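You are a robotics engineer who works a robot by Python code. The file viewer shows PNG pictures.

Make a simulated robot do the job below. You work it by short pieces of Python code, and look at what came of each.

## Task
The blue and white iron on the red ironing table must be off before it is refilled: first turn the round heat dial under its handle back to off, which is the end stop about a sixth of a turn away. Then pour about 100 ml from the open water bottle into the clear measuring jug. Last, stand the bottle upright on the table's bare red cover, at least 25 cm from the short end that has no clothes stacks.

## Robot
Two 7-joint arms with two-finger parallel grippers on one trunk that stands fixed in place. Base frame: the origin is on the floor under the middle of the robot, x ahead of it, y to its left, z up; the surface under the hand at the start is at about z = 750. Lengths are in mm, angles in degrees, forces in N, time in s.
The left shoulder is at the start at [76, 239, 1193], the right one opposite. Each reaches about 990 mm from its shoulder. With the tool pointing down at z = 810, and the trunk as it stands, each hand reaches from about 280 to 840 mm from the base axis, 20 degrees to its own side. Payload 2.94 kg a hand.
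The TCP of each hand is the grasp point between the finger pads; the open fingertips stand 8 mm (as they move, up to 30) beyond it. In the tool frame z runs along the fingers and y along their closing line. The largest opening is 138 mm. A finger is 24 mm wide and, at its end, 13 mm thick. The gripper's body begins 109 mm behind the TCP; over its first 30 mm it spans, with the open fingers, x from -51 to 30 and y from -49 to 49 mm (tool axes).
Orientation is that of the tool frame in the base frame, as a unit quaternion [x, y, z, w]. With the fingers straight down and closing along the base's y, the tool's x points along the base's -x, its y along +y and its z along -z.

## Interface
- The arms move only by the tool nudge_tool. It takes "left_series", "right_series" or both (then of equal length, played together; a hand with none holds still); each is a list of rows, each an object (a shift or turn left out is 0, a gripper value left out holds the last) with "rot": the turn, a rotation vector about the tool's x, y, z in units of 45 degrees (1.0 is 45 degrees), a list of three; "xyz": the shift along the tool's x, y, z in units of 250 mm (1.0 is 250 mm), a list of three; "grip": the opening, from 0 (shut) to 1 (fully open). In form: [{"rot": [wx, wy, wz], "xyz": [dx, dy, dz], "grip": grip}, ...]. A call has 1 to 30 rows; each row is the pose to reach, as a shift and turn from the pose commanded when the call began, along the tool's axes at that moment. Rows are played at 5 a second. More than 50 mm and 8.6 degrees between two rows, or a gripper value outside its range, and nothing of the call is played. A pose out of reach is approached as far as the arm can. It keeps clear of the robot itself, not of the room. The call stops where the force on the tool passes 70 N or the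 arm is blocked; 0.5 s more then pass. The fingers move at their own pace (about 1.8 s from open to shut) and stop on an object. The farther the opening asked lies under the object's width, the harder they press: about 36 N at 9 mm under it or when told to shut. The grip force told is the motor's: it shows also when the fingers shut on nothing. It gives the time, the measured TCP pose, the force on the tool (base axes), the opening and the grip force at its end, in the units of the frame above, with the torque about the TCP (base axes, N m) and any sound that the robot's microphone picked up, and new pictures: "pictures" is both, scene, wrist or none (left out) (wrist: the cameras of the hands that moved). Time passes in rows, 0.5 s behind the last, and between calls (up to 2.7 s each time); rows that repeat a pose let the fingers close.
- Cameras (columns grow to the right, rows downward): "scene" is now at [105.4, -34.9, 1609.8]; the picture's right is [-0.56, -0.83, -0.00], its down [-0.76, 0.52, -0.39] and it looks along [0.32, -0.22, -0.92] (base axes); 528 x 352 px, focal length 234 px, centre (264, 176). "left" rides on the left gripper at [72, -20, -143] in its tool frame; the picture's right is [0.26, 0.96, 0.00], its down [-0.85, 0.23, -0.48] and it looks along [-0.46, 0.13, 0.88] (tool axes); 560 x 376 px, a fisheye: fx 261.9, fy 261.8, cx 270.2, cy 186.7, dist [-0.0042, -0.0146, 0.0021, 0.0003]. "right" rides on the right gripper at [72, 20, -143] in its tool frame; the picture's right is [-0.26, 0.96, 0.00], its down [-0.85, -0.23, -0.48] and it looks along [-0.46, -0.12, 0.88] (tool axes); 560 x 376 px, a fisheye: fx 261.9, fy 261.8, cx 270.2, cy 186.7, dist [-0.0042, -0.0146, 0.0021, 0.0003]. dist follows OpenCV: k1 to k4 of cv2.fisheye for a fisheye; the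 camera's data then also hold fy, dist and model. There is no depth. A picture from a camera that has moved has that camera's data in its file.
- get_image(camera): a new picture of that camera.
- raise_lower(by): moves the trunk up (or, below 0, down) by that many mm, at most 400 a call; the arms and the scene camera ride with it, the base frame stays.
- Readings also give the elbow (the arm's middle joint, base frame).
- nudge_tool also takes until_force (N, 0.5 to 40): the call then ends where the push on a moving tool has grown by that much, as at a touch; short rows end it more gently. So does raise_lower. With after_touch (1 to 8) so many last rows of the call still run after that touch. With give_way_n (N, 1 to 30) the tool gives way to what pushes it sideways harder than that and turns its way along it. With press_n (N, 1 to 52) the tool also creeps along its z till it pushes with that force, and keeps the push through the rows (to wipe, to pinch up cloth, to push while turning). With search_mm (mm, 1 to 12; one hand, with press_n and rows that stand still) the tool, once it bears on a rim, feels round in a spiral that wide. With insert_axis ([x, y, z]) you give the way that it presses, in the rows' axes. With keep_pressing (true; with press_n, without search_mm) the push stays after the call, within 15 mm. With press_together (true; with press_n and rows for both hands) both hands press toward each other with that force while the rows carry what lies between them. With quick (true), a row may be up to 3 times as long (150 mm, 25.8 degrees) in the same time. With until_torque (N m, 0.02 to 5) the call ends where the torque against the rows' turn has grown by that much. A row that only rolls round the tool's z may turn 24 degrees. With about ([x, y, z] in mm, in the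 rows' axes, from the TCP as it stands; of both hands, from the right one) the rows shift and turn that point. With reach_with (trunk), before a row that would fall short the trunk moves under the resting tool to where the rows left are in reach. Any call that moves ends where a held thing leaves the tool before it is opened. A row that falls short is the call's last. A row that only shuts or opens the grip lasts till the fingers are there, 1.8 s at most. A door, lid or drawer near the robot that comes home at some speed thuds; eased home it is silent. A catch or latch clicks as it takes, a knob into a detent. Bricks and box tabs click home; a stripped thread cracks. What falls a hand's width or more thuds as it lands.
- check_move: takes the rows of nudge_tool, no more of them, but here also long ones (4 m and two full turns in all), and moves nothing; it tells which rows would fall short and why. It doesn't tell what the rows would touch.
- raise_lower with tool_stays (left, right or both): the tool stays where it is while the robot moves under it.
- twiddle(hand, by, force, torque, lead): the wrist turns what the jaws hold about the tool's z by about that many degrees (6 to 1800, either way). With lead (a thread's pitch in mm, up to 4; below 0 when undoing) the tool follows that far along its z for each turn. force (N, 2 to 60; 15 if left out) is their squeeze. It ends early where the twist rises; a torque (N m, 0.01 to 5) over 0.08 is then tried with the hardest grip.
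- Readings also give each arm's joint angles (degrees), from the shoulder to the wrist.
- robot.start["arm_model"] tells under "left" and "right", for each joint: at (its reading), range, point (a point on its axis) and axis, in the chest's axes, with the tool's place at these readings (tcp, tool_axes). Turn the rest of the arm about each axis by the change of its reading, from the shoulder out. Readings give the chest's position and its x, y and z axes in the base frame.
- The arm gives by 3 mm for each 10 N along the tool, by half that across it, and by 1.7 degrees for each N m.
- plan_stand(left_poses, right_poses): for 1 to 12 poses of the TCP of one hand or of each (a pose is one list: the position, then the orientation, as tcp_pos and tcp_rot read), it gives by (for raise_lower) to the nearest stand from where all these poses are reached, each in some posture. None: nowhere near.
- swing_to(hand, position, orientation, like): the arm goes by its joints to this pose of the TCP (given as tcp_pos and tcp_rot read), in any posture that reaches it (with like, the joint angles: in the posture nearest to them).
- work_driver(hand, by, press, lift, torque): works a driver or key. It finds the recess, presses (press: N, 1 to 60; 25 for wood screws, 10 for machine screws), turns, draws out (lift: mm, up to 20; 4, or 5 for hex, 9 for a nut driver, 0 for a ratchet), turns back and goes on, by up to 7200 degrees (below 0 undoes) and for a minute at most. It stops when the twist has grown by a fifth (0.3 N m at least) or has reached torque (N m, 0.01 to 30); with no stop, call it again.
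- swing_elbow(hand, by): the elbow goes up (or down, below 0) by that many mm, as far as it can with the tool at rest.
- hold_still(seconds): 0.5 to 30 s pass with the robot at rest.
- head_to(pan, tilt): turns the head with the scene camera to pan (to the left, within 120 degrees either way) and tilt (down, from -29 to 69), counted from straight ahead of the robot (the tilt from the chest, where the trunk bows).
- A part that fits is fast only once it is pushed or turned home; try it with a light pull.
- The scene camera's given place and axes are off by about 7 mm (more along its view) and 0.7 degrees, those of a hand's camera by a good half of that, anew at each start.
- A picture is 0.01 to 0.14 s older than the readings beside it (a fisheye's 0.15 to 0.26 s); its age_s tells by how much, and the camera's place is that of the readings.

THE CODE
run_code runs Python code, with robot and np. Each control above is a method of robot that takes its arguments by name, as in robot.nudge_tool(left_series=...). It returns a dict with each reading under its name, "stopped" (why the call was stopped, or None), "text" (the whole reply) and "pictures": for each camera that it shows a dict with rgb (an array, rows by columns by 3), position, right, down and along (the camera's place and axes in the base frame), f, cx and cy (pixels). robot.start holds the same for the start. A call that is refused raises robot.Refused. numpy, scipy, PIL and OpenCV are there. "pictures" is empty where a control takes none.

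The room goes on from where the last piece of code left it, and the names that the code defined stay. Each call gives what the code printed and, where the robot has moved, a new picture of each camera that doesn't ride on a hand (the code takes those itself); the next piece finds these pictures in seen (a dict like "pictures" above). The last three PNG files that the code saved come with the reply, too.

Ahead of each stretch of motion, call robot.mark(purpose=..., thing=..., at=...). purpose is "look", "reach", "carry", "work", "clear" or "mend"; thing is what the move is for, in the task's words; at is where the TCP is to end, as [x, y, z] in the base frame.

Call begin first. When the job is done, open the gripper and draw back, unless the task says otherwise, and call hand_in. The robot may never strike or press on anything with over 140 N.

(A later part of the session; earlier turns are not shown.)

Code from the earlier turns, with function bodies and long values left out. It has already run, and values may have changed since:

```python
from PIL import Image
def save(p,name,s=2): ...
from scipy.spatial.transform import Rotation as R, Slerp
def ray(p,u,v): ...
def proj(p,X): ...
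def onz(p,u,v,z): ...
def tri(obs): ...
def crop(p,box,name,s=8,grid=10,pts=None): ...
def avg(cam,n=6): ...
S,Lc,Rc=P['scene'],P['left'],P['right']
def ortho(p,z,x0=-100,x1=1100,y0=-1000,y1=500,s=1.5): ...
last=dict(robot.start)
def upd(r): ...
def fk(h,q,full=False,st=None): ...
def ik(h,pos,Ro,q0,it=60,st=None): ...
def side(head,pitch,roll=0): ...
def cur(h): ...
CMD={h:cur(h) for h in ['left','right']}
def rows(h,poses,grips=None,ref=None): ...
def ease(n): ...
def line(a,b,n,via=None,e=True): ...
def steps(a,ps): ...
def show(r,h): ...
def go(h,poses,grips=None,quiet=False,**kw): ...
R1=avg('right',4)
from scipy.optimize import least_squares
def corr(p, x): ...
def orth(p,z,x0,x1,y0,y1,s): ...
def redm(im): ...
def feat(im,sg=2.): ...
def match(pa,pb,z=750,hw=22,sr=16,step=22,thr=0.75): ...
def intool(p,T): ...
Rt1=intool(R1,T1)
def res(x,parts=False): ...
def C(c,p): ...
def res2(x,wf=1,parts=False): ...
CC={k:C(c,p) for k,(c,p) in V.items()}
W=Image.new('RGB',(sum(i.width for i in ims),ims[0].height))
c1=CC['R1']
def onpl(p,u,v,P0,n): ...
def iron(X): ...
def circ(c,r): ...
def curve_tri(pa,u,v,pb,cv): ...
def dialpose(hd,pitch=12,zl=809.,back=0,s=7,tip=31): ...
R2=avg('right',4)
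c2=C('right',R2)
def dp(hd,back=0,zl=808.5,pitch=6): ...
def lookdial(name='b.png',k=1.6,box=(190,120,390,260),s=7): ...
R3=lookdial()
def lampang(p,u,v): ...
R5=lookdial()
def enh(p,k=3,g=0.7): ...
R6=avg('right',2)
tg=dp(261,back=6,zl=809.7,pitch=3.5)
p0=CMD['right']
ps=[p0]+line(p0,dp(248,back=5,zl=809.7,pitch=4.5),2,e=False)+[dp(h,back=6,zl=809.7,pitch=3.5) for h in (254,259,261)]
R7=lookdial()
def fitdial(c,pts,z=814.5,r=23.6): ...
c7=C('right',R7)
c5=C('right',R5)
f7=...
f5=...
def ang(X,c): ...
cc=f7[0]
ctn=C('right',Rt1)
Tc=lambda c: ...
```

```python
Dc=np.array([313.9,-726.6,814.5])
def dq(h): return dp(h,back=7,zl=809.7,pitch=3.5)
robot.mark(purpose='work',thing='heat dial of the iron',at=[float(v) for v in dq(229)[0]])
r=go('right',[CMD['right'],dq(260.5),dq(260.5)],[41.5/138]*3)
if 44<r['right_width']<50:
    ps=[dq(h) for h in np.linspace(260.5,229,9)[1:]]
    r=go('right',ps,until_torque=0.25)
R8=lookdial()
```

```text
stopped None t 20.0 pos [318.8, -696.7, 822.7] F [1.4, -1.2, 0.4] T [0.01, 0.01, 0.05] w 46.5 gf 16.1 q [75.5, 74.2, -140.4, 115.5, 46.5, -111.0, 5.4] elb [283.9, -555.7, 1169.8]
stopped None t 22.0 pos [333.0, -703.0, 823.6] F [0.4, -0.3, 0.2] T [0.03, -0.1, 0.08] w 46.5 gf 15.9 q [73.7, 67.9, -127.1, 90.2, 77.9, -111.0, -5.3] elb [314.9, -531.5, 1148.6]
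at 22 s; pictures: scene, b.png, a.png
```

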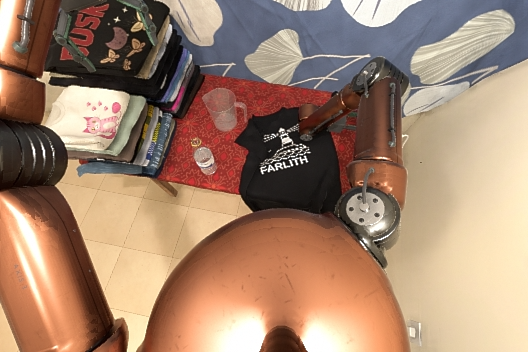

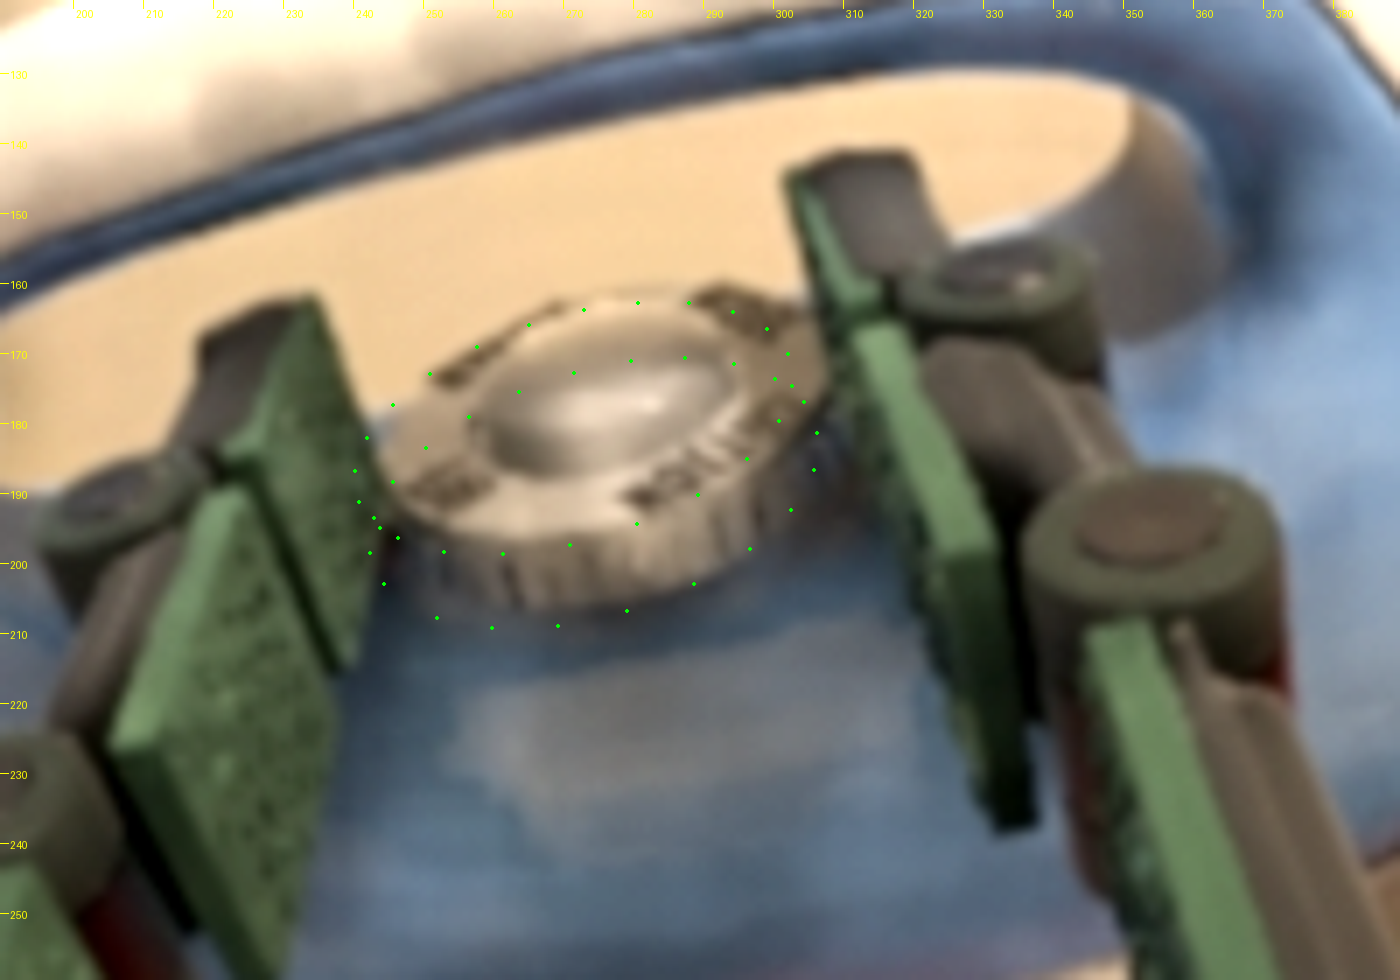

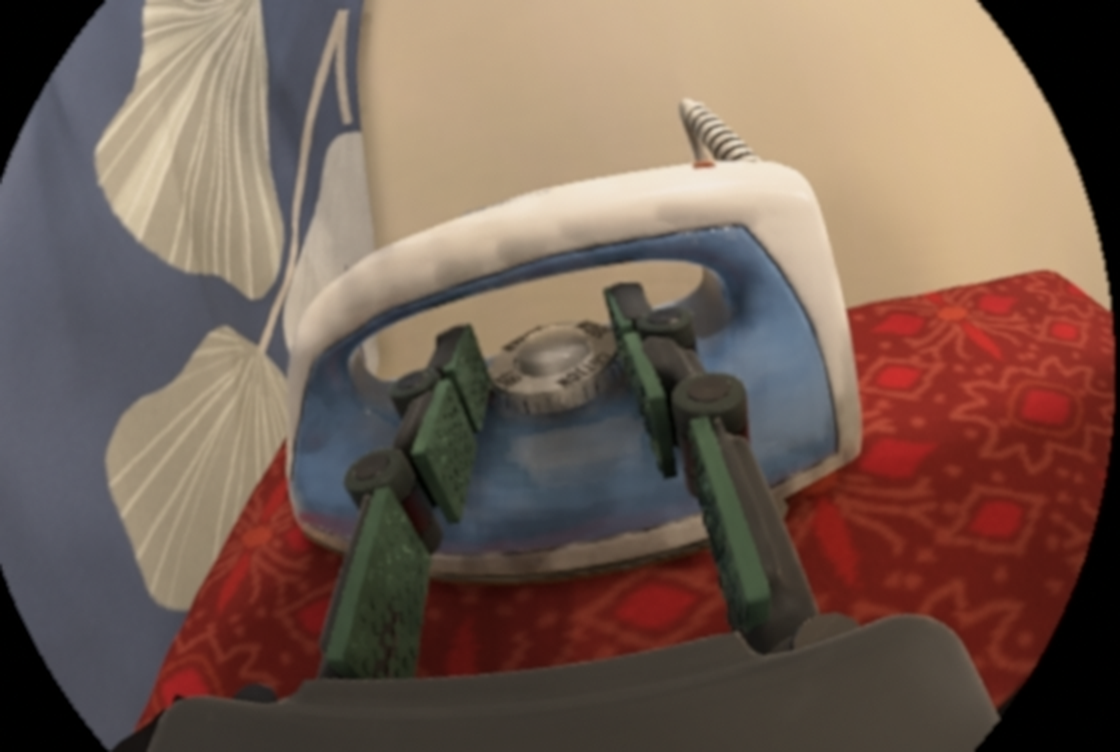

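```python
c8=C('right',R8)
f8=fitdial(c8,[(243.5,186),(248,193.5),(260,196),(278,193.7),(293,187.5),(305,178),(304,163),(292,159.7),(274,161.5),(258,169),(248,176.5)]);print(f8)
cc=f8[0]
for nm,u,v,z in [('OFF',254,189.5,814.5),('COTTON',290.5,185,814.5),('WOOL',296,163.5,814.5),('lamp',351.8,82.3,867.4)]:
    X=onz(c8,u,v,z); print(nm,X,ang(X,cc),np.linalg.norm(X[:2]-cc[:2]))
# iron pose from fixed marks
lm0=[tri([(c1,329.2,53.2),(c2,333,82.8),(CC['Rc'],129.3,65.8)])[0],tri([(c1,343,76.5),(c2,339.5,111.5)])[0],tri([(c1,314,16.5),(c2,354.5,46.5)])[0],np.array([313.6,-725.5,814.5])]
print(lm0)
def ironpose(c,uv):
    def f(x):
        Rz=R.from_euler('z',x[2],degrees=True).as_matrix()
        return np.concatenate([proj(c,Rz@(L-lm0[3])+lm0[3]+[x[0],x[1],0])-q for L,q in zip(lm0,uv)])
    s=least_squares(f,[0,0,-10]); return s.x,s.fun
print(ironpose(c7,[(360,94.3),(366,135),(389.5,49),proj(c7,np.r_[f7[0][:2],814.5])]))
print(ironpose(c8,[(351.8,82.3),(372,112.5),(342,49.5),proj(c8,np.r_[f8[0][:2],814.5])]))
```

```text
(array([ 309.7 , -726.25,   23.61]), array([ 0.42,  0.84,  0.12, -0.35, -0.59, -0.13,  0.48,  0.27,  0.37, -1.17, -0.27]))
OFF [ 328.76 -728.08  814.5 ] -5.4823493503655785 19.148919849378853
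COTTON [ 313.14 -707.43  814.5 ] 79.6308894070416 19.12804284007015
WOOL [ 289.79 -724.25  814.5 ] 174.27498772716064 20.007792314347036
lamp [ 257.87 -685.91  867.4 ] 142.10749643732626 65.67763519330693
[array([ 252.75, -700.29,  867.54]), array([ 255.45, -685.19,  849.  ]), array([ 210.98, -749.57,  884.24]), array([ 313.6, -725.5,  814.5])]
(array([ -1.96,  -1.35, -12.24]), array([-0.82, -0.73,  0.86,  0.27,  0.4 ,  0.03, -0.62, -0.28]))
(array([ -3.45,   0.71, -13.62]), array([ 0.62, -0.53, -1.52,  0.12,  0.21,  0.06,  0.9 ,  0.76]))
at 22 s; pictures: none, as the robot has not moved
```

```python
Dc=np.array([313.2,-726.8,814.5])
def dq(h): return dp(h,back=8.5,zl=809.7,pitch=3)
robot.mark(purpose='reach',thing='heat dial of the iron',at=[float(v) for v in dq(261)[0]])
ps=[CMD['right']]+[dq(229+32*t) for t in ease(6)]
r=go('right',ps,[53/138]*len(ps))
R9=avg('right',2); save(R9,'c.png',2)
robot.mark(purpose='work',thing='heat dial of the iron',at=[float(v) for v in dq(226)[0]])
r=go('right',[dq(261)]*2,[40.5/138]*2)
if 43<r['right_width']<50:
    ps=[dq(h) for h in (257,252,247,242,238,235,232,230,228,226)]
    r=go('right',ps,until_torque=0.2)
R10=lookdial()
```

```text
stopped None t 24.2 pos [317.9, -693.7, 825.6] F [1.7, 0.8, 0.6] T [0.02, 0.04, -0.07] w 52.7 gf 0.1 q [75.6, 73.8, -141.1, 115.9, 46.2, -111.4, 6.3] elb [287.1, -554.1, 1168.9]
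stopped None t 25.3 pos [316.2, -694.4, 825.1] F [-2.0, 1.1, -0.1] T [0.07, 0.03, -0.06] w 44.8 gf 14.4 q [75.6, 73.9, -141.1, 115.9, 46.4, -111.3, 6.1] elb [284.2, -553.9, 1171.7]
stopped None t 27.8 pos [333.7, -702.0, 824.1] F [1.6, 0.9, 2.2] T [-0.04, 0.05, 0.13] w 43.0 gf 8.7 q [73.1, 66.3, -126.6, 86.3, 80.8, -111.8, -6.5] elb [320.9, -527.5, 1144.2]
at 28 s; pictures: scene, c.png, b.png, a.png
```

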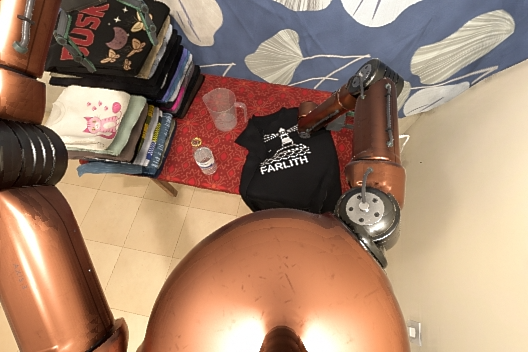

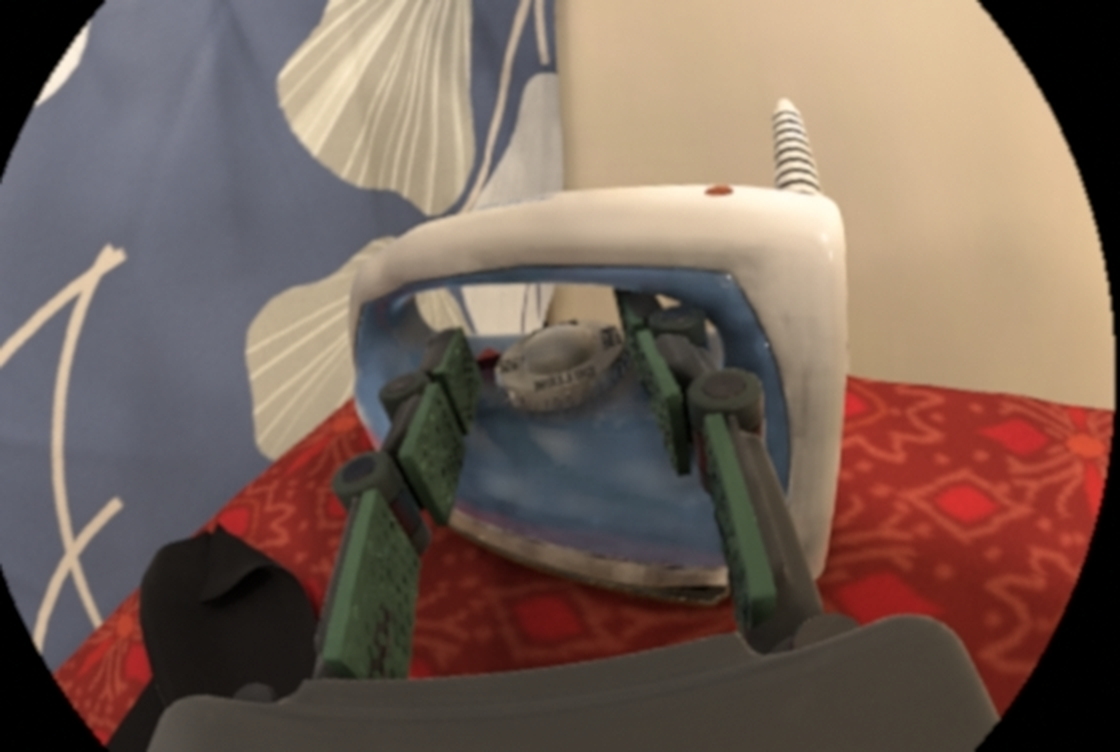

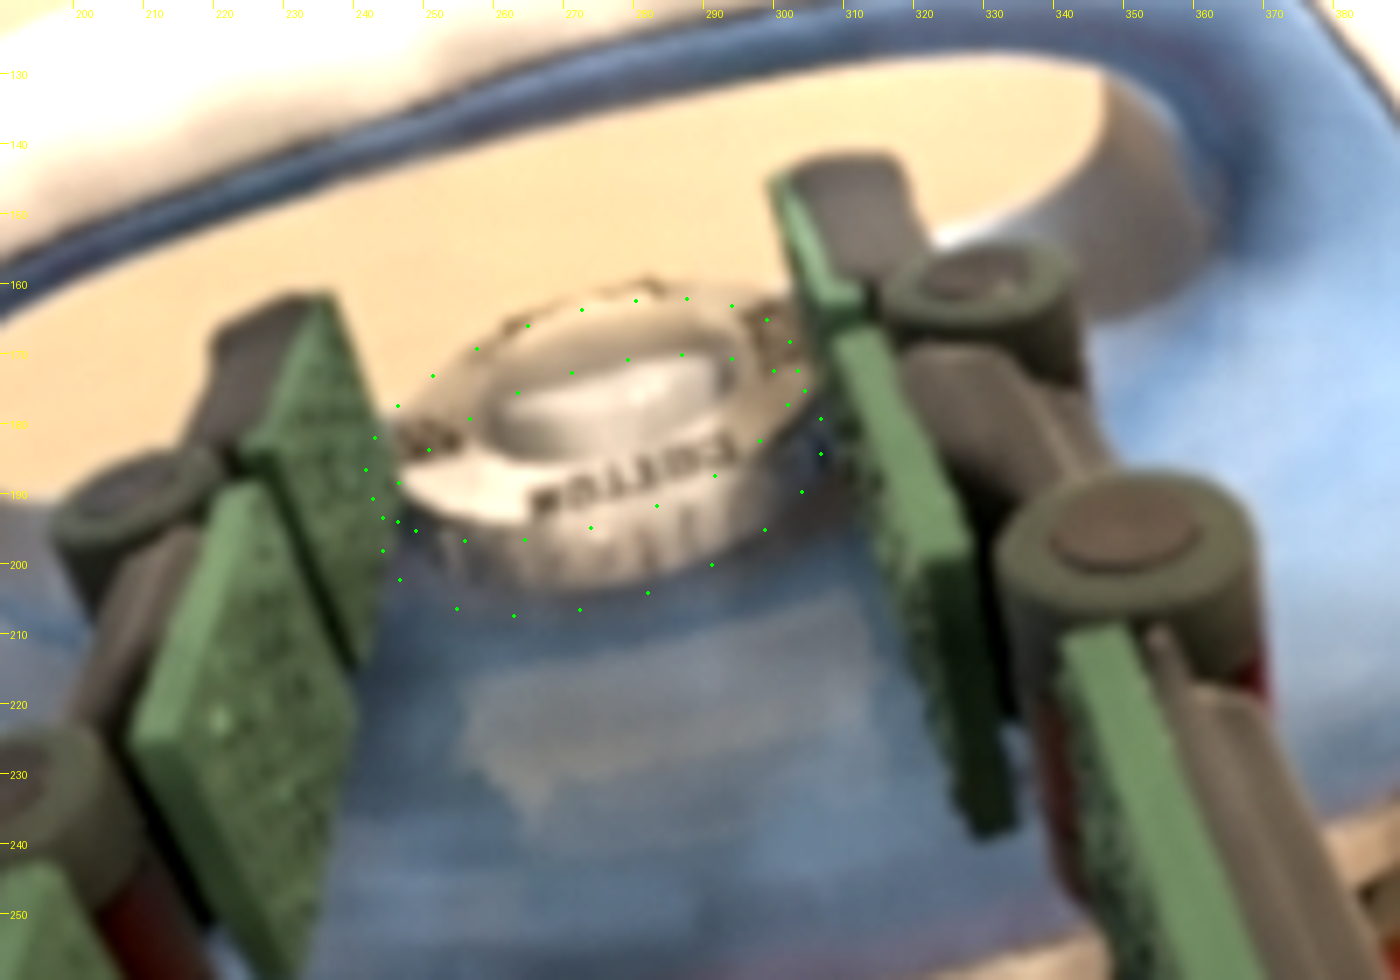

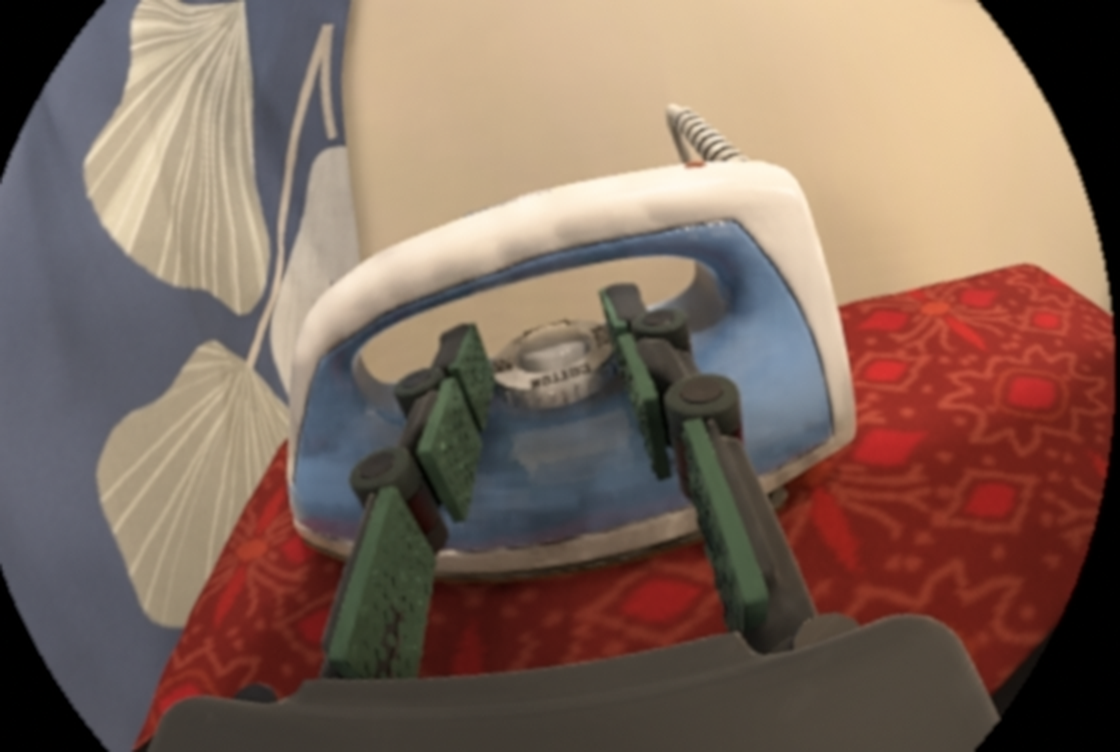

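```python
print(r['text'])
c10=C('right',R10)
f10=fitdial(c10,[(247,188.5),(253,192.7),(263,194.3),(280,191.5),(295,185),(305,176),(300,162),(287,159.5),(272,161),(258,168),(249,176)]);print(f10)
cc=f10[0]
for nm,u,v,z in [('OFF',251,182.3,814.5),('COTTON',280,187.7,814.5),('C',294,184,814.5),('N',266.5,190.7,814.5),('WOOL',301,166.5,814.5),('lamp',347.5,82,867.4)]:
    X=onz(c10,u,v,z); print(nm,X,ang(X,cc),np.linalg.norm(X[:2]-cc[:2]))
print(ironpose(c10,[(347.5,82),(368,110.5),(335,52),proj(c10,np.r_[f10[0][:2],814.5])]))
print('text dir',ang(onz(c10,266.5,190.7,814.5),onz(c10,294,184,814.5)))
ims=[ortho(enh(c,1.6,0.9),814.5,270,355,-770,-685,0.17) for c in (c1,C('right',R9),c10)]
W=Image.new('RGB',(sum(i.width for i in ims),ims[0].height))
for k,i in enumerate(ims): W.paste(i,(k*i.width,0))
W.save('b.png')
```

```text
clock: 27.8
left_tcp_pos: [673.3, -24.7, 1236.4]
left_tcp_rot: [0.001, 1.0, 0.0, 0.0]
left_ft_force: [0.4, -0.1, 1.1]
left_ft_torque: [-0.02, -0.02, -0.02]
left_width: 137.9
left_grip_force: 0.1
left_joint angles: [118.2, 19.9, -58.9, 44.7, 97.1, -115.2, 54.9]
left_elbow: [414.1, 176.2, 1343.1]
right_tcp_pos: [333.7, -702.0, 824.1]
right_tcp_rot: [-0.284, 0.666, -0.269, -0.635]
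right_ft_force: [1.6, 0.9, 2.2]
right_ft_torque: [-0.04, 0.05, 0.13]
right_width: 43.0
right_grip_force: 8.7
right_joint angles: [73.1, 66.3, -126.6, 86.3, 80.8, -111.8, -6.5]
right_elbow: [320.9, -527.5, 1144.2]
right joints allow a turn about the tool's z of: [180.0, -160.0]
trunk travel left (down, up): [-336.0, 398.0]
chest position: [34.6, 0.2, 1166.2]
chest axes: [[0.9956, 0.0001, -0.0942], [-0.0001, 1.0, 0.0002], [0.0942, -0.0002, 0.9956]]
head pan, tilt: [-34.0, 67.0]
(array([ 309.11, -727.25,   23.61]), array([-0.4 ,  0.05,  0.38,  0.2 ,  0.21,  0.03, -1.06, -0.25,  1.78, -0.09, -0.85]))
OFF [ 323.74 -738.97  814.5 ] -38.7013418520153 18.747396862836922
COTTON [ 320.53 -711.84  814.5 ] 53.47871333207788 19.175648465512406
C [ 313.34 -705.43  814.5 ] 79.0487194731222 22.22421929056812
N [ 327.01 -718.57  814.5 ] 25.878858116856403 19.885682045127545
WOOL [ 292.68 -716.19  814.5 ] 146.06876626565537 19.812673765416616
lamp [ 257.76 -686.93  867.4 ] 141.86311829770366 65.29179419150185
(array([ -3.7 ,  -0.25, -13.47]), array([ 0.6 , -0.59, -1.46, -0.23,  0.33, -0.03,  0.7 ,  0.91]))
text dir -43.86853009842478
Traceback (most recent call last):
  File "code23", line 10, in <module>
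    ims=[ortho(enh(c,1.6,0.9),814.5,270,355,-770,-685,0.17) for c in (c1,C('right',R9),c10)]
         ~~~~~^^^^^^^^^^^^^^^^^^^^^^^^^^^^^^^^^^^^^^^^^^^^^
  File "code3", line 21, in ortho
    im=Image.fromarray(im);d=ImageDraw.Draw(im)
TypeError: Cannot handle this data type: (1, 1, 3), <f8
at 28 s; pictures: none, as the robot has not moved
```

```python
def enh(p,k=3,g=0.7):
    q=dict(p); q['rgb']=np.clip(255*(np.asarray(p['rgb']).astype(float)*k/255)**g,0,255).astype(np.uint8); return q
ps=[CMD['right']]+[dp(226,back=b,zl=z,pitch=pt) for b,z,pt in [(18,810,3),(38,811,4),(62,816,9),(80,822,15),(86,824,18)]]
robot.mark(purpose='clear',thing='heat dial of the iron',at=[float(v) for v in ps[-1][0]])
r=go('right',ps,[54/138]*3+[0.5,0.6,0.68])
R11=avg('right',4); c11=C('right',R11); save(R11,'a.png',2)
u,v=proj(c11,Dc).astype(int); crop(enh(R11,1.4,0.9),(u-55,v-40,u+50,v+40),'c.png',12)
ims=[ortho(enh(c,1.6,0.9),814.5,265,360,-770,-685,0.17) for c in (c1,c10,c11)]
W=Image.new('RGB',(sum(i.width for i in ims),ims[0].height))
for k,i in enumerate(ims): W.paste(i,(k*i.width,0))
W.save('b.png')
```

```text
stopped None t 30.7 pos [381.2, -654.1, 871.1] F [0.4, 0.3, 0.1] T [-0.01, -0.02, 0.0] w 93.4 gf 0.0 q [84.1, 73.6, -120.9, 97.2, 84.1, -111.3, -6.5] elb [311.4, -539.5, 1208.7]
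at 31 s; pictures: scene, a.png, c.png, b.png
```

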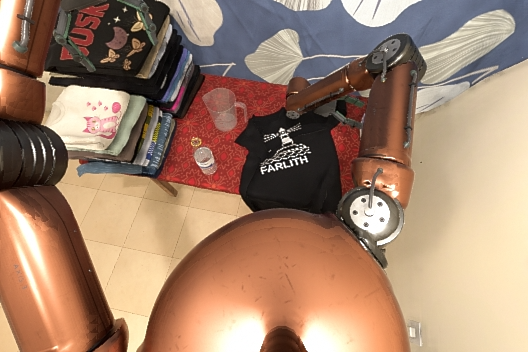

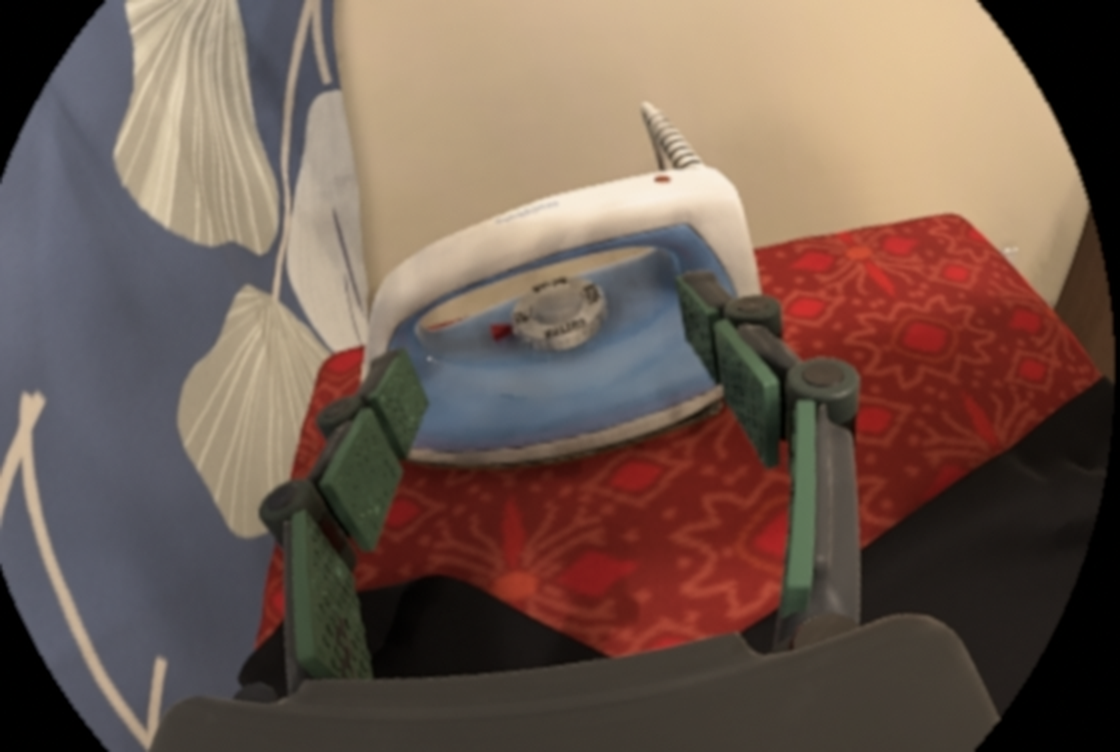

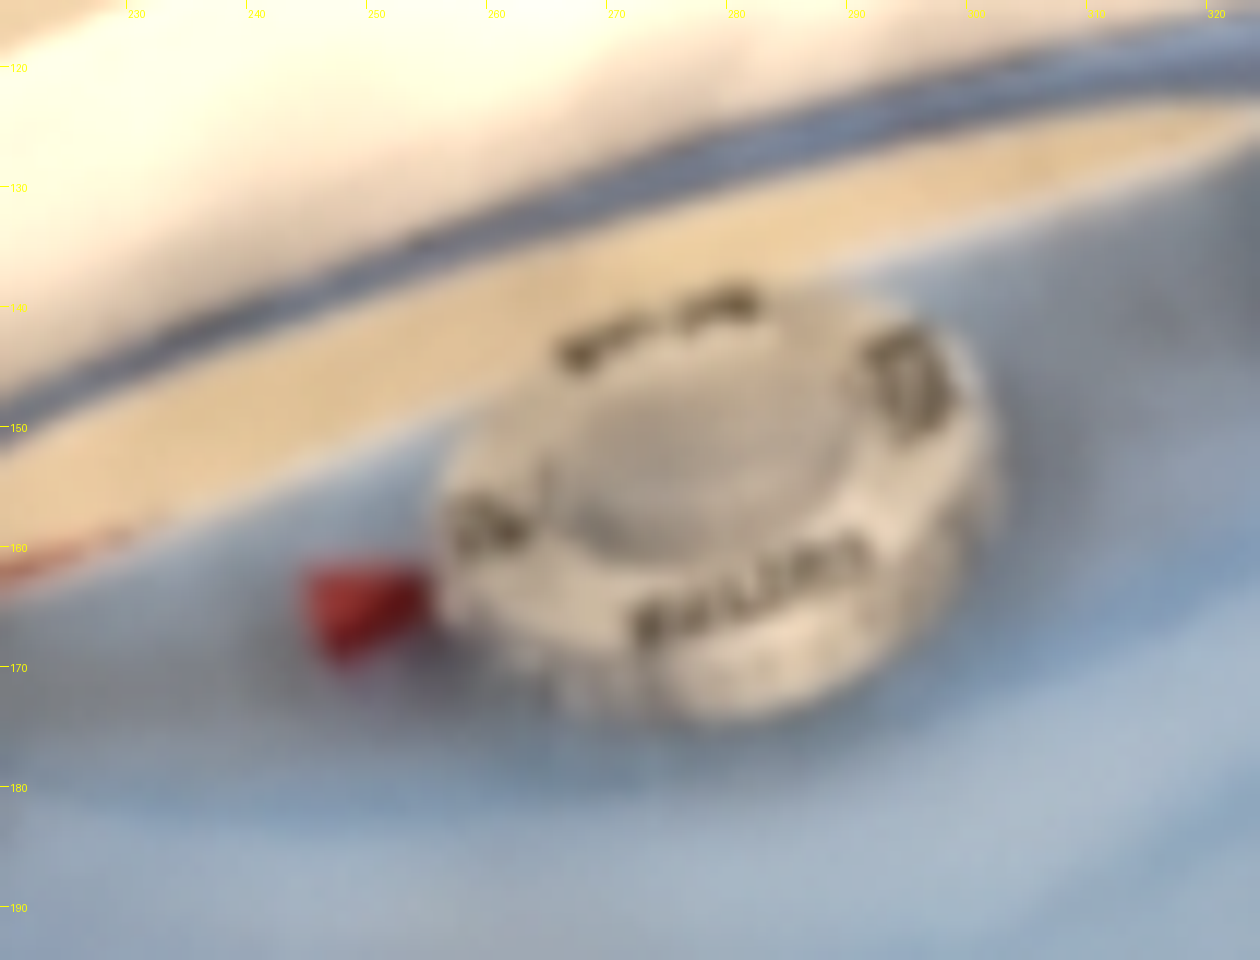

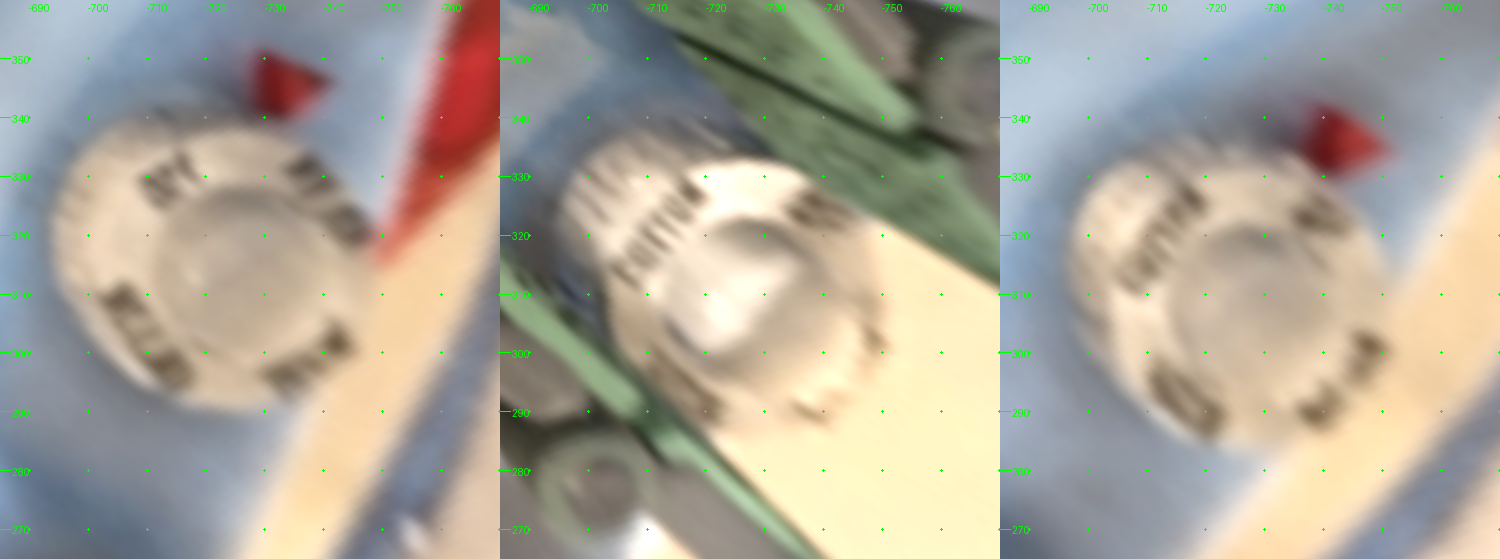

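```python
Q={n:onz(c11,u,v,814.5) for n,u,v in [('OFF',260.5,158),('WOOL',295,146),('COT',282,164),('NYL',274.5,141.5)]}
cc=np.mean(list(Q.values()),0)
print(cc,'dial',ang(Q['OFF'],Q['WOOL']),ang(Q['COT'],Q['NYL'])-90,'pointer',ang(onz(c11,249,163.3,811.3),cc),'iron',ironpose(c11,[(331,89.5),(346,112.5),(323,52),proj(c11,cc)]))
cS,cL,cR=CC['S'],CC['Lc'],CC['Rc']
def fitcirc(obs,x0):
    def f(x): return np.array([np.linalg.norm(onz(c,u,v,x[2])[:2]-x[:2])-x[3] for c,pts in obs for u,v in pts])
    s=least_squares(f,x0); return s.x,np.abs(s.fun).max()
print('jug rim',fitcirc([(cL,[(128,92),(131,80),(144,70),(157,66.7),(169,71),(178,82),(181.5,96),(130,109),(138,120),(149,125.5)]),(cS,[(221,87.5),(229,89.5),(234.5,96),(234,103),(228,109.5),(220,112),(213,111)]),(cR,[(378.5,220),(383,208),(393,199.5),(381,232),(390,237.7)])],[715,-245,890,55]))
print('jug base',fitcirc([(cL,[(159,86),(163,73),(176,67),(190,72),(195.5,85),(191,99),(178,106),(165,101)]),(cS,[(214.5,121),(218,128),(225.5,131),(233,128),(236.5,121)]),(cR,[(364,188),(369,177),(378,172),(368,202)])],[715,-245,755,45]))
print('spout',tri([(cL,173.5,125.5),(cS,201.5,97)]),'handle',tri([(cL,133,60),(cS,245,106)]))
print('ring',fitcirc([(cL,[(246.5,30),(257,20),(267.5,30),(256.5,40),(249.5,23),(264.5,37)]),(cS,[(190.3,141.7),(201.2,141.7),(195.7,137),(195.7,146.5)]),(cR,[(473,150),(485.5,147),(480,140.5),(478,156.7)])],[562,-73,949,17]))
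print('water',fitcirc([(cS,[(193.7,155),(202.5,146.5),(211,154),(197,148.7),(208,148.5)]),(cR,[(455,122),(465,134),(461,144),(453,147.5),(462,126)])],[562,-73,870,30]))
print('stack1 top corner',tri([(cL,275,206),(cS,129.5,93)]),tri([(cL,381,145),(cS,115,143)]))
print('stack2 top corner',tri([(cL,240,217),(cS,136,77)]),tri([(cL,123,277),(cS,169,9)]))
print('stack base',[onz(cS,u,v,750) for u,v in [(158,177),(176,120),(182,118),(204,77)]])
print('stack1 mid',tri([(cL,258,183),(cS,146,97)]),tri([(cL,362,112),(cS,133,162)]),tri([(cL,370,129),(cS,118,155)]))
S2=avg('scene',6); L2=avg('left',6)
crop(enh(S2,1.0,1),(180,128,230,182),'a.png',18,grid=5); crop(enh(Rc,1.1,1),(412,100,492,165),'b.png',14,grid=5)
```

```text
[ 307.08 -728.1   814.5 ] dial -36.18158212262855 -38.400701460737416 pointer -40.32153913936077 iron (array([ -5.32,  -0.15, -13.97]), array([ 0.8 , -0.29, -2.27, -0.68,  0.65, -0.3 ,  1.04,  1.33]))
jug rim (array([ 717.35, -241.18,  894.43,   59.36]), np.float64(2.342328206305446))
jug base (array([ 715.47, -242.61,  754.65,   48.77]), np.float64(4.4410203037865585))
spout (array([ 765.48, -189.31,  896.04]), [1.3, 1.3]) handle (array([ 653.02, -312.97,  869.9 ]), [0.8, 0.8])
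ring (array([562.76, -72.41, 949.54,  17.41]), np.float64(2.262531692649894))
water (array([564.45, -73.65, 861.22,  30.63]), np.float64(2.312573635037552))
stack1 top corner (array([836.5 ,  28.35, 984.7 ]), [2.1, 2.1]) (array([671.49, 146.86, 997.99]), [14.1, 14.1])
stack2 top corner (array([ 857.31,  -22.87, 1011.53]), [2.6, 2.6]) (array([1087.79, -256.04, 1029.46]), [3.6, 3.6])
stack base [array([639.52, 114.82, 750.  ]), array([848.89, -65.07, 750.  ]), array([843.7 , -91.93, 750.  ]), array([1002.59, -288.91,  750.  ])]
stack1 mid (array([810.69,  -9.94, 964.43]), [2.8, 2.8]) (array([644.94, 142.19, 903.73]), [6.9, 6.9]) (array([667.24, 159.5 , 938.25]), [1.8, 1.8])
at 31 s; pictures: a.png, b.png
```

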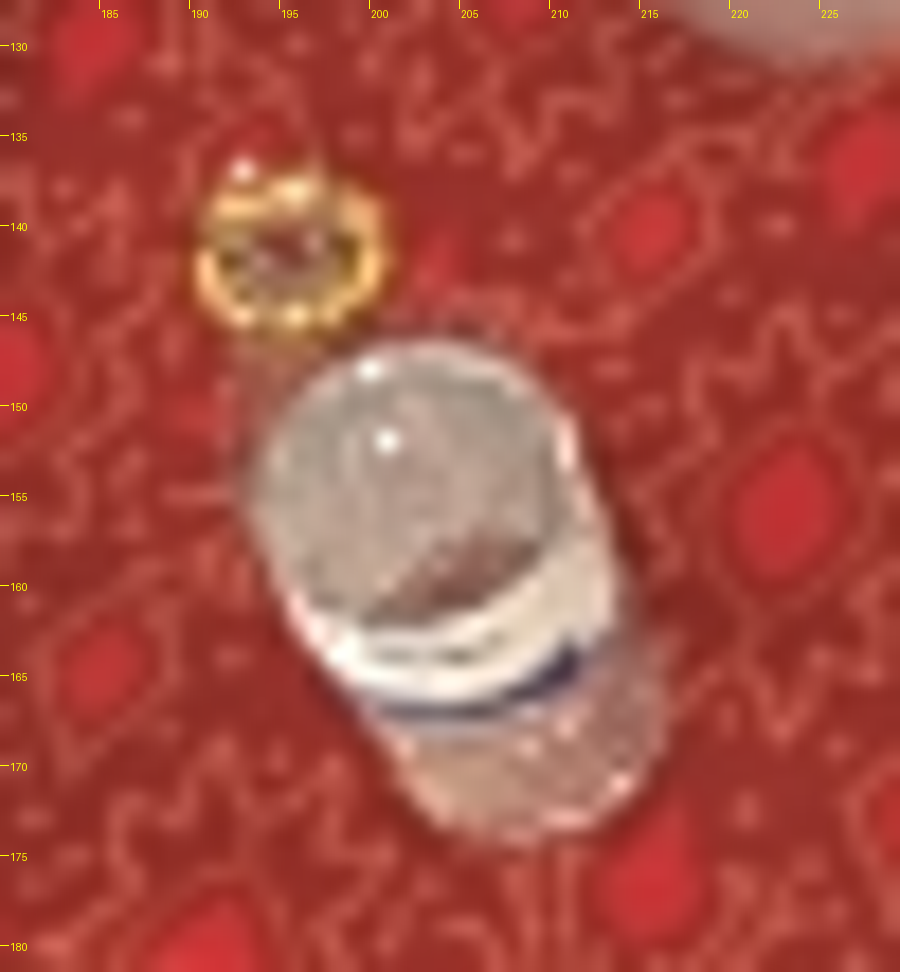

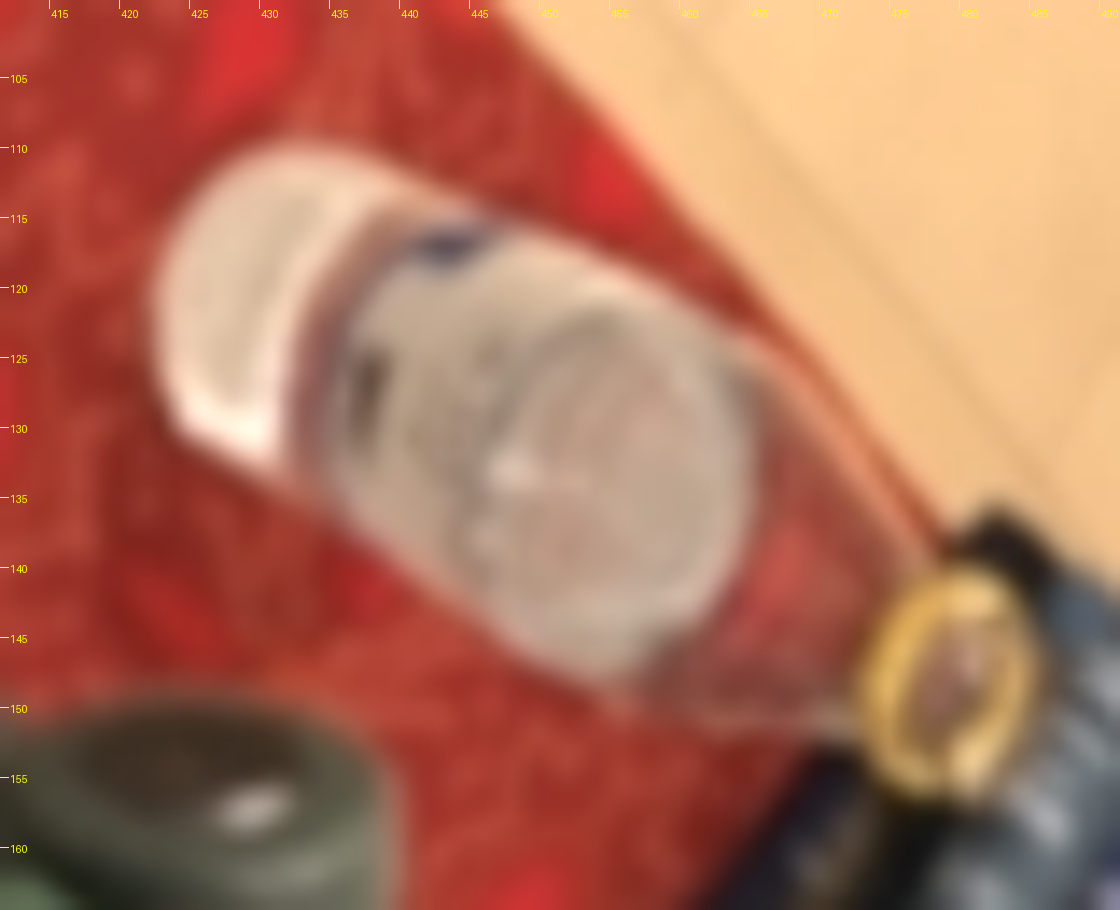

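```python
B=np.array([563.,-72.8,750.5]); J=np.array([717.,-241.5,895])
HD=42.4; PT=10; GH=80
Rg=side(HD,PT); Pg=B+[0,0,GH]-Rg[:,2]*10
pre=(Pg-Rg[:,2]*95,Rg)
from scipy.interpolate import CubicSpline
def wpath(n):
    w0=CMD['right'][0]-CMD['right'][1][:,2]*256; w1=pre[0]-Rg[:,2]*256
    out=[]
    t=np.arange(1,n+1)/n
    v=np.minimum(np.minimum(np.arange(1,n+1),np.arange(n,0,-1)),3.); s=np.cumsum(v)/v.sum()
    for k in s:
        Rm=side(226+(HD+360-226)*k,18+(PT-18)*k+28*np.sin(np.pi*k))
        w=w0*(1-k)**2+2*k*(1-k)*np.array([370,-400,1290])+w1*k*k
        out.append((w+Rm[:,2]*256,Rm))
    return out
ps=wpath(28); print(steps(CMD['right'],ps))
q=last['right_joint angles']
for i,p in enumerate(ps):
    q,e=ik('right',*p,q)
    if i%2==1: print(i,p[0],q,round(e,4),fk('right',q,True)[2][3])
print(robot.check_move(right_series=rows('right',ps))['text'])
hv=np.array([np.cos(np.radians(HD)),np.sin(np.radians(HD)),0]); rv=np.array([hv[1],-hv[0],0])
def bpose(tilt,lip,H=214,rm=12):
    Rt_=R.from_rotvec(hv*np.radians(tilt)).as_matrix()
    l0=B+[0,0,H]+rv*rm
    return (np.array(lip)+Rt_@(Pg-l0),Rt_@Rg)
more=[(Pg,Rg),(Pg+[0,0,60],Rg)]+[bpose(t,J-rv*d+[0,0,z]) for t,d,z in [(30,90,100),(60,40,55),(88,15,25)]]
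for p in more:
    q,e=ik('right',*p,q); print(p[0],q,round(e,4),fk('right',q,True)[2][3])
print(robot.check_move(right_series=rows('right',ps[1::2]+more))['text'])
```

```text
(np.float64(39.80582654536789), np.float64(7.695318369314317))
1 [ 394.38 -662.91  883.52] [  86.65   77.19 -121.6   102.27   77.82 -109.02   -9.8 ] 0.0 [ 292.22 -547.75 1224.77]
3 [ 420.61 -669.38  902.82] [  90.89   83.8  -122.7   111.18   66.01 -104.05  -17.26] 0.0 [ 258.56 -564.32 1249.99]
5 [ 448.82 -661.02  916.81] [  94.02   89.28 -123.14  118.13   56.01  -98.33  -25.78] 0.0 [ 227.76 -576.25 1265.23]
7 [ 475.04 -640.3   926.58] [  96.16   93.68 -123.2   123.8    47.89  -92.05  -34.55] 0.0 [ 201.53 -584.65 1273.65]
9 [ 497.32 -610.59  932.69] [  97.38   97.06 -123.24  128.56   40.98  -85.52  -42.97] 0.0 [ 180.73 -590.37 1277.57]
11 [ 515.61 -574.76  935.34] [  97.68   99.4  -123.55  132.53   34.15  -78.9   -50.51] 0.0 [ 165.86 -594.15 1278.52]
13 [ 530.94 -534.2   934.63] [  96.93  100.66 -124.27  135.59   26.17  -72.2   -56.55] 0.0 [ 157.47 -596.47 1277.27]
15 [ 544.06 -488.69  930.66] [  95.02  100.66 -125.38  137.51   15.86  -65.46  -60.26] 0.0 [ 156.51 -597.58 1273.93]
17 [ 554.43 -436.97  923.62] [  91.85   99.21 -126.53  137.88    2.38  -58.99  -60.72] 0.0 [ 164.23 -597.41 1267.63]
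19 [ 559.7  -378.03  913.64] [  87.43   96.09 -126.97  136.4   -14.37  -53.63  -57.37] 0.0001 [ 181.45 -595.47 1256.24]
21 [ 556.11 -312.36  900.59] [  81.95   91.24 -125.94  133.1   -33.34  -50.42  -50.85] 0.0001 [ 207.21 -590.75 1236.56]
23 [ 539.76 -242.8   883.83] [  76.05   84.79 -123.78  128.34  -52.79  -49.75  -42.94] 0.0001 [ 238.18 -581.58 1206.3 ]
25 [ 508.19 -174.39  862.07] [  70.71   76.93 -121.86  122.3   -71.58  -51.29  -34.81] 0.0001 [ 270.61 -565.44 1166.26]
27 [ 486.64 -142.53  848.73] [  68.56   72.46 -121.56  118.75  -80.49  -52.93  -30.75] 0.0 [ 286.92 -553.58 1143.69]
every row is in reach
[555.73 -79.44 832.24] [  70.3    60.65 -116.5   109.42  -70.81  -50.09  -32.3 ] 0.0 [ 340.82 -503.47 1113.1 ]
[555.73 -79.44 892.24] [  75.44   66.18 -115.9   117.41  -66.02  -47.22  -35.9 ] 0.0 [ 330.86 -519.44 1153.5 ]
[ 597.44 -125.17  886.46] [  74.93   70.49 -110.33  105.28  -89.77  -37.51   20.89] 0.0 [ 312.96 -535.64 1165.9 ]
[ 601.47 -129.59  894.26] [  76.73   69.85 -111.82  101.4   -99.11  -41.53   60.9 ] 0.0 [ 318.56 -531.15 1171.01]
[ 610.2  -139.14  927.38] [  79.88   71.   -113.51  100.17 -102.4   -46.22   94.04] 0.0001 [ 317.66 -531.78 1186.78]
every row is in reach
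at 31 s; pictures: scene
```

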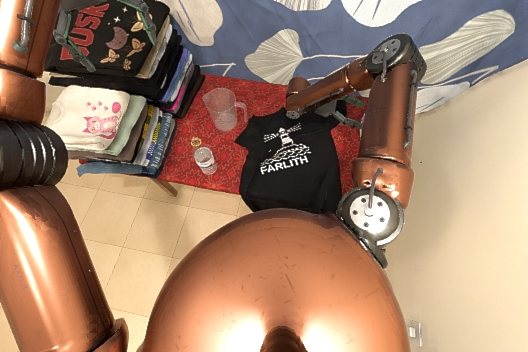

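```python
pre=(Pg-Rg[:,2]*95+[0,0,35],Rg)
def wpath(n):
    w0=CMD['right'][0]-CMD['right'][1][:,2]*256; w1=pre[0]-Rg[:,2]*256
    out=[]
    v=np.minimum(np.minimum(np.arange(1,n+1),np.arange(n,0,-1)),3.); s=np.cumsum(v)/v.sum()
    for k in s:
        Rm=side(226+(HD+360-226)*k,18+(PT-18)*k+28*np.sin(np.pi*k))
        w=w0*(1-k)**2+2*k*(1-k)*np.array([360,-400,1280])+w1*k*k
        out.append((w+Rm[:,2]*256,Rm))
    return out
ps=wpath(27); print(steps(CMD['right'],ps))
t=robot.check_move(right_series=rows('right',ps))['text']; print(t)
assert t.startswith('every')
robot.mark(purpose='reach',thing='water bottle',at=[float(v) for v in Pg])
r=go('right',ps,[0.72]*27)
B1=avg('right',5); cb=C('right',B1); save(B1,'a.png',2)
u,v=proj(cb,B+[0,0,110]).astype(int); crop(enh(B1,1.2,0.9),(u-75,0,u+75,v+105),'b.png',6)
```

```text
(np.float64(40.18096705904409), np.float64(8.000756337272103))
every row is in reach
stopped None t 36.6 pos [485.9, -142.5, 882.7] F [-0.1, -0.5, 0.2] T [0.02, 0.01, 0.0] w 99.5 gf 0.0 q [70.8, 76.5, -120.5, 123.5, -78.9, -50.0, -32.5] elb [273.6, -563.9, 1166.7]
at 37 s; pictures: scene, a.png, b.png
```

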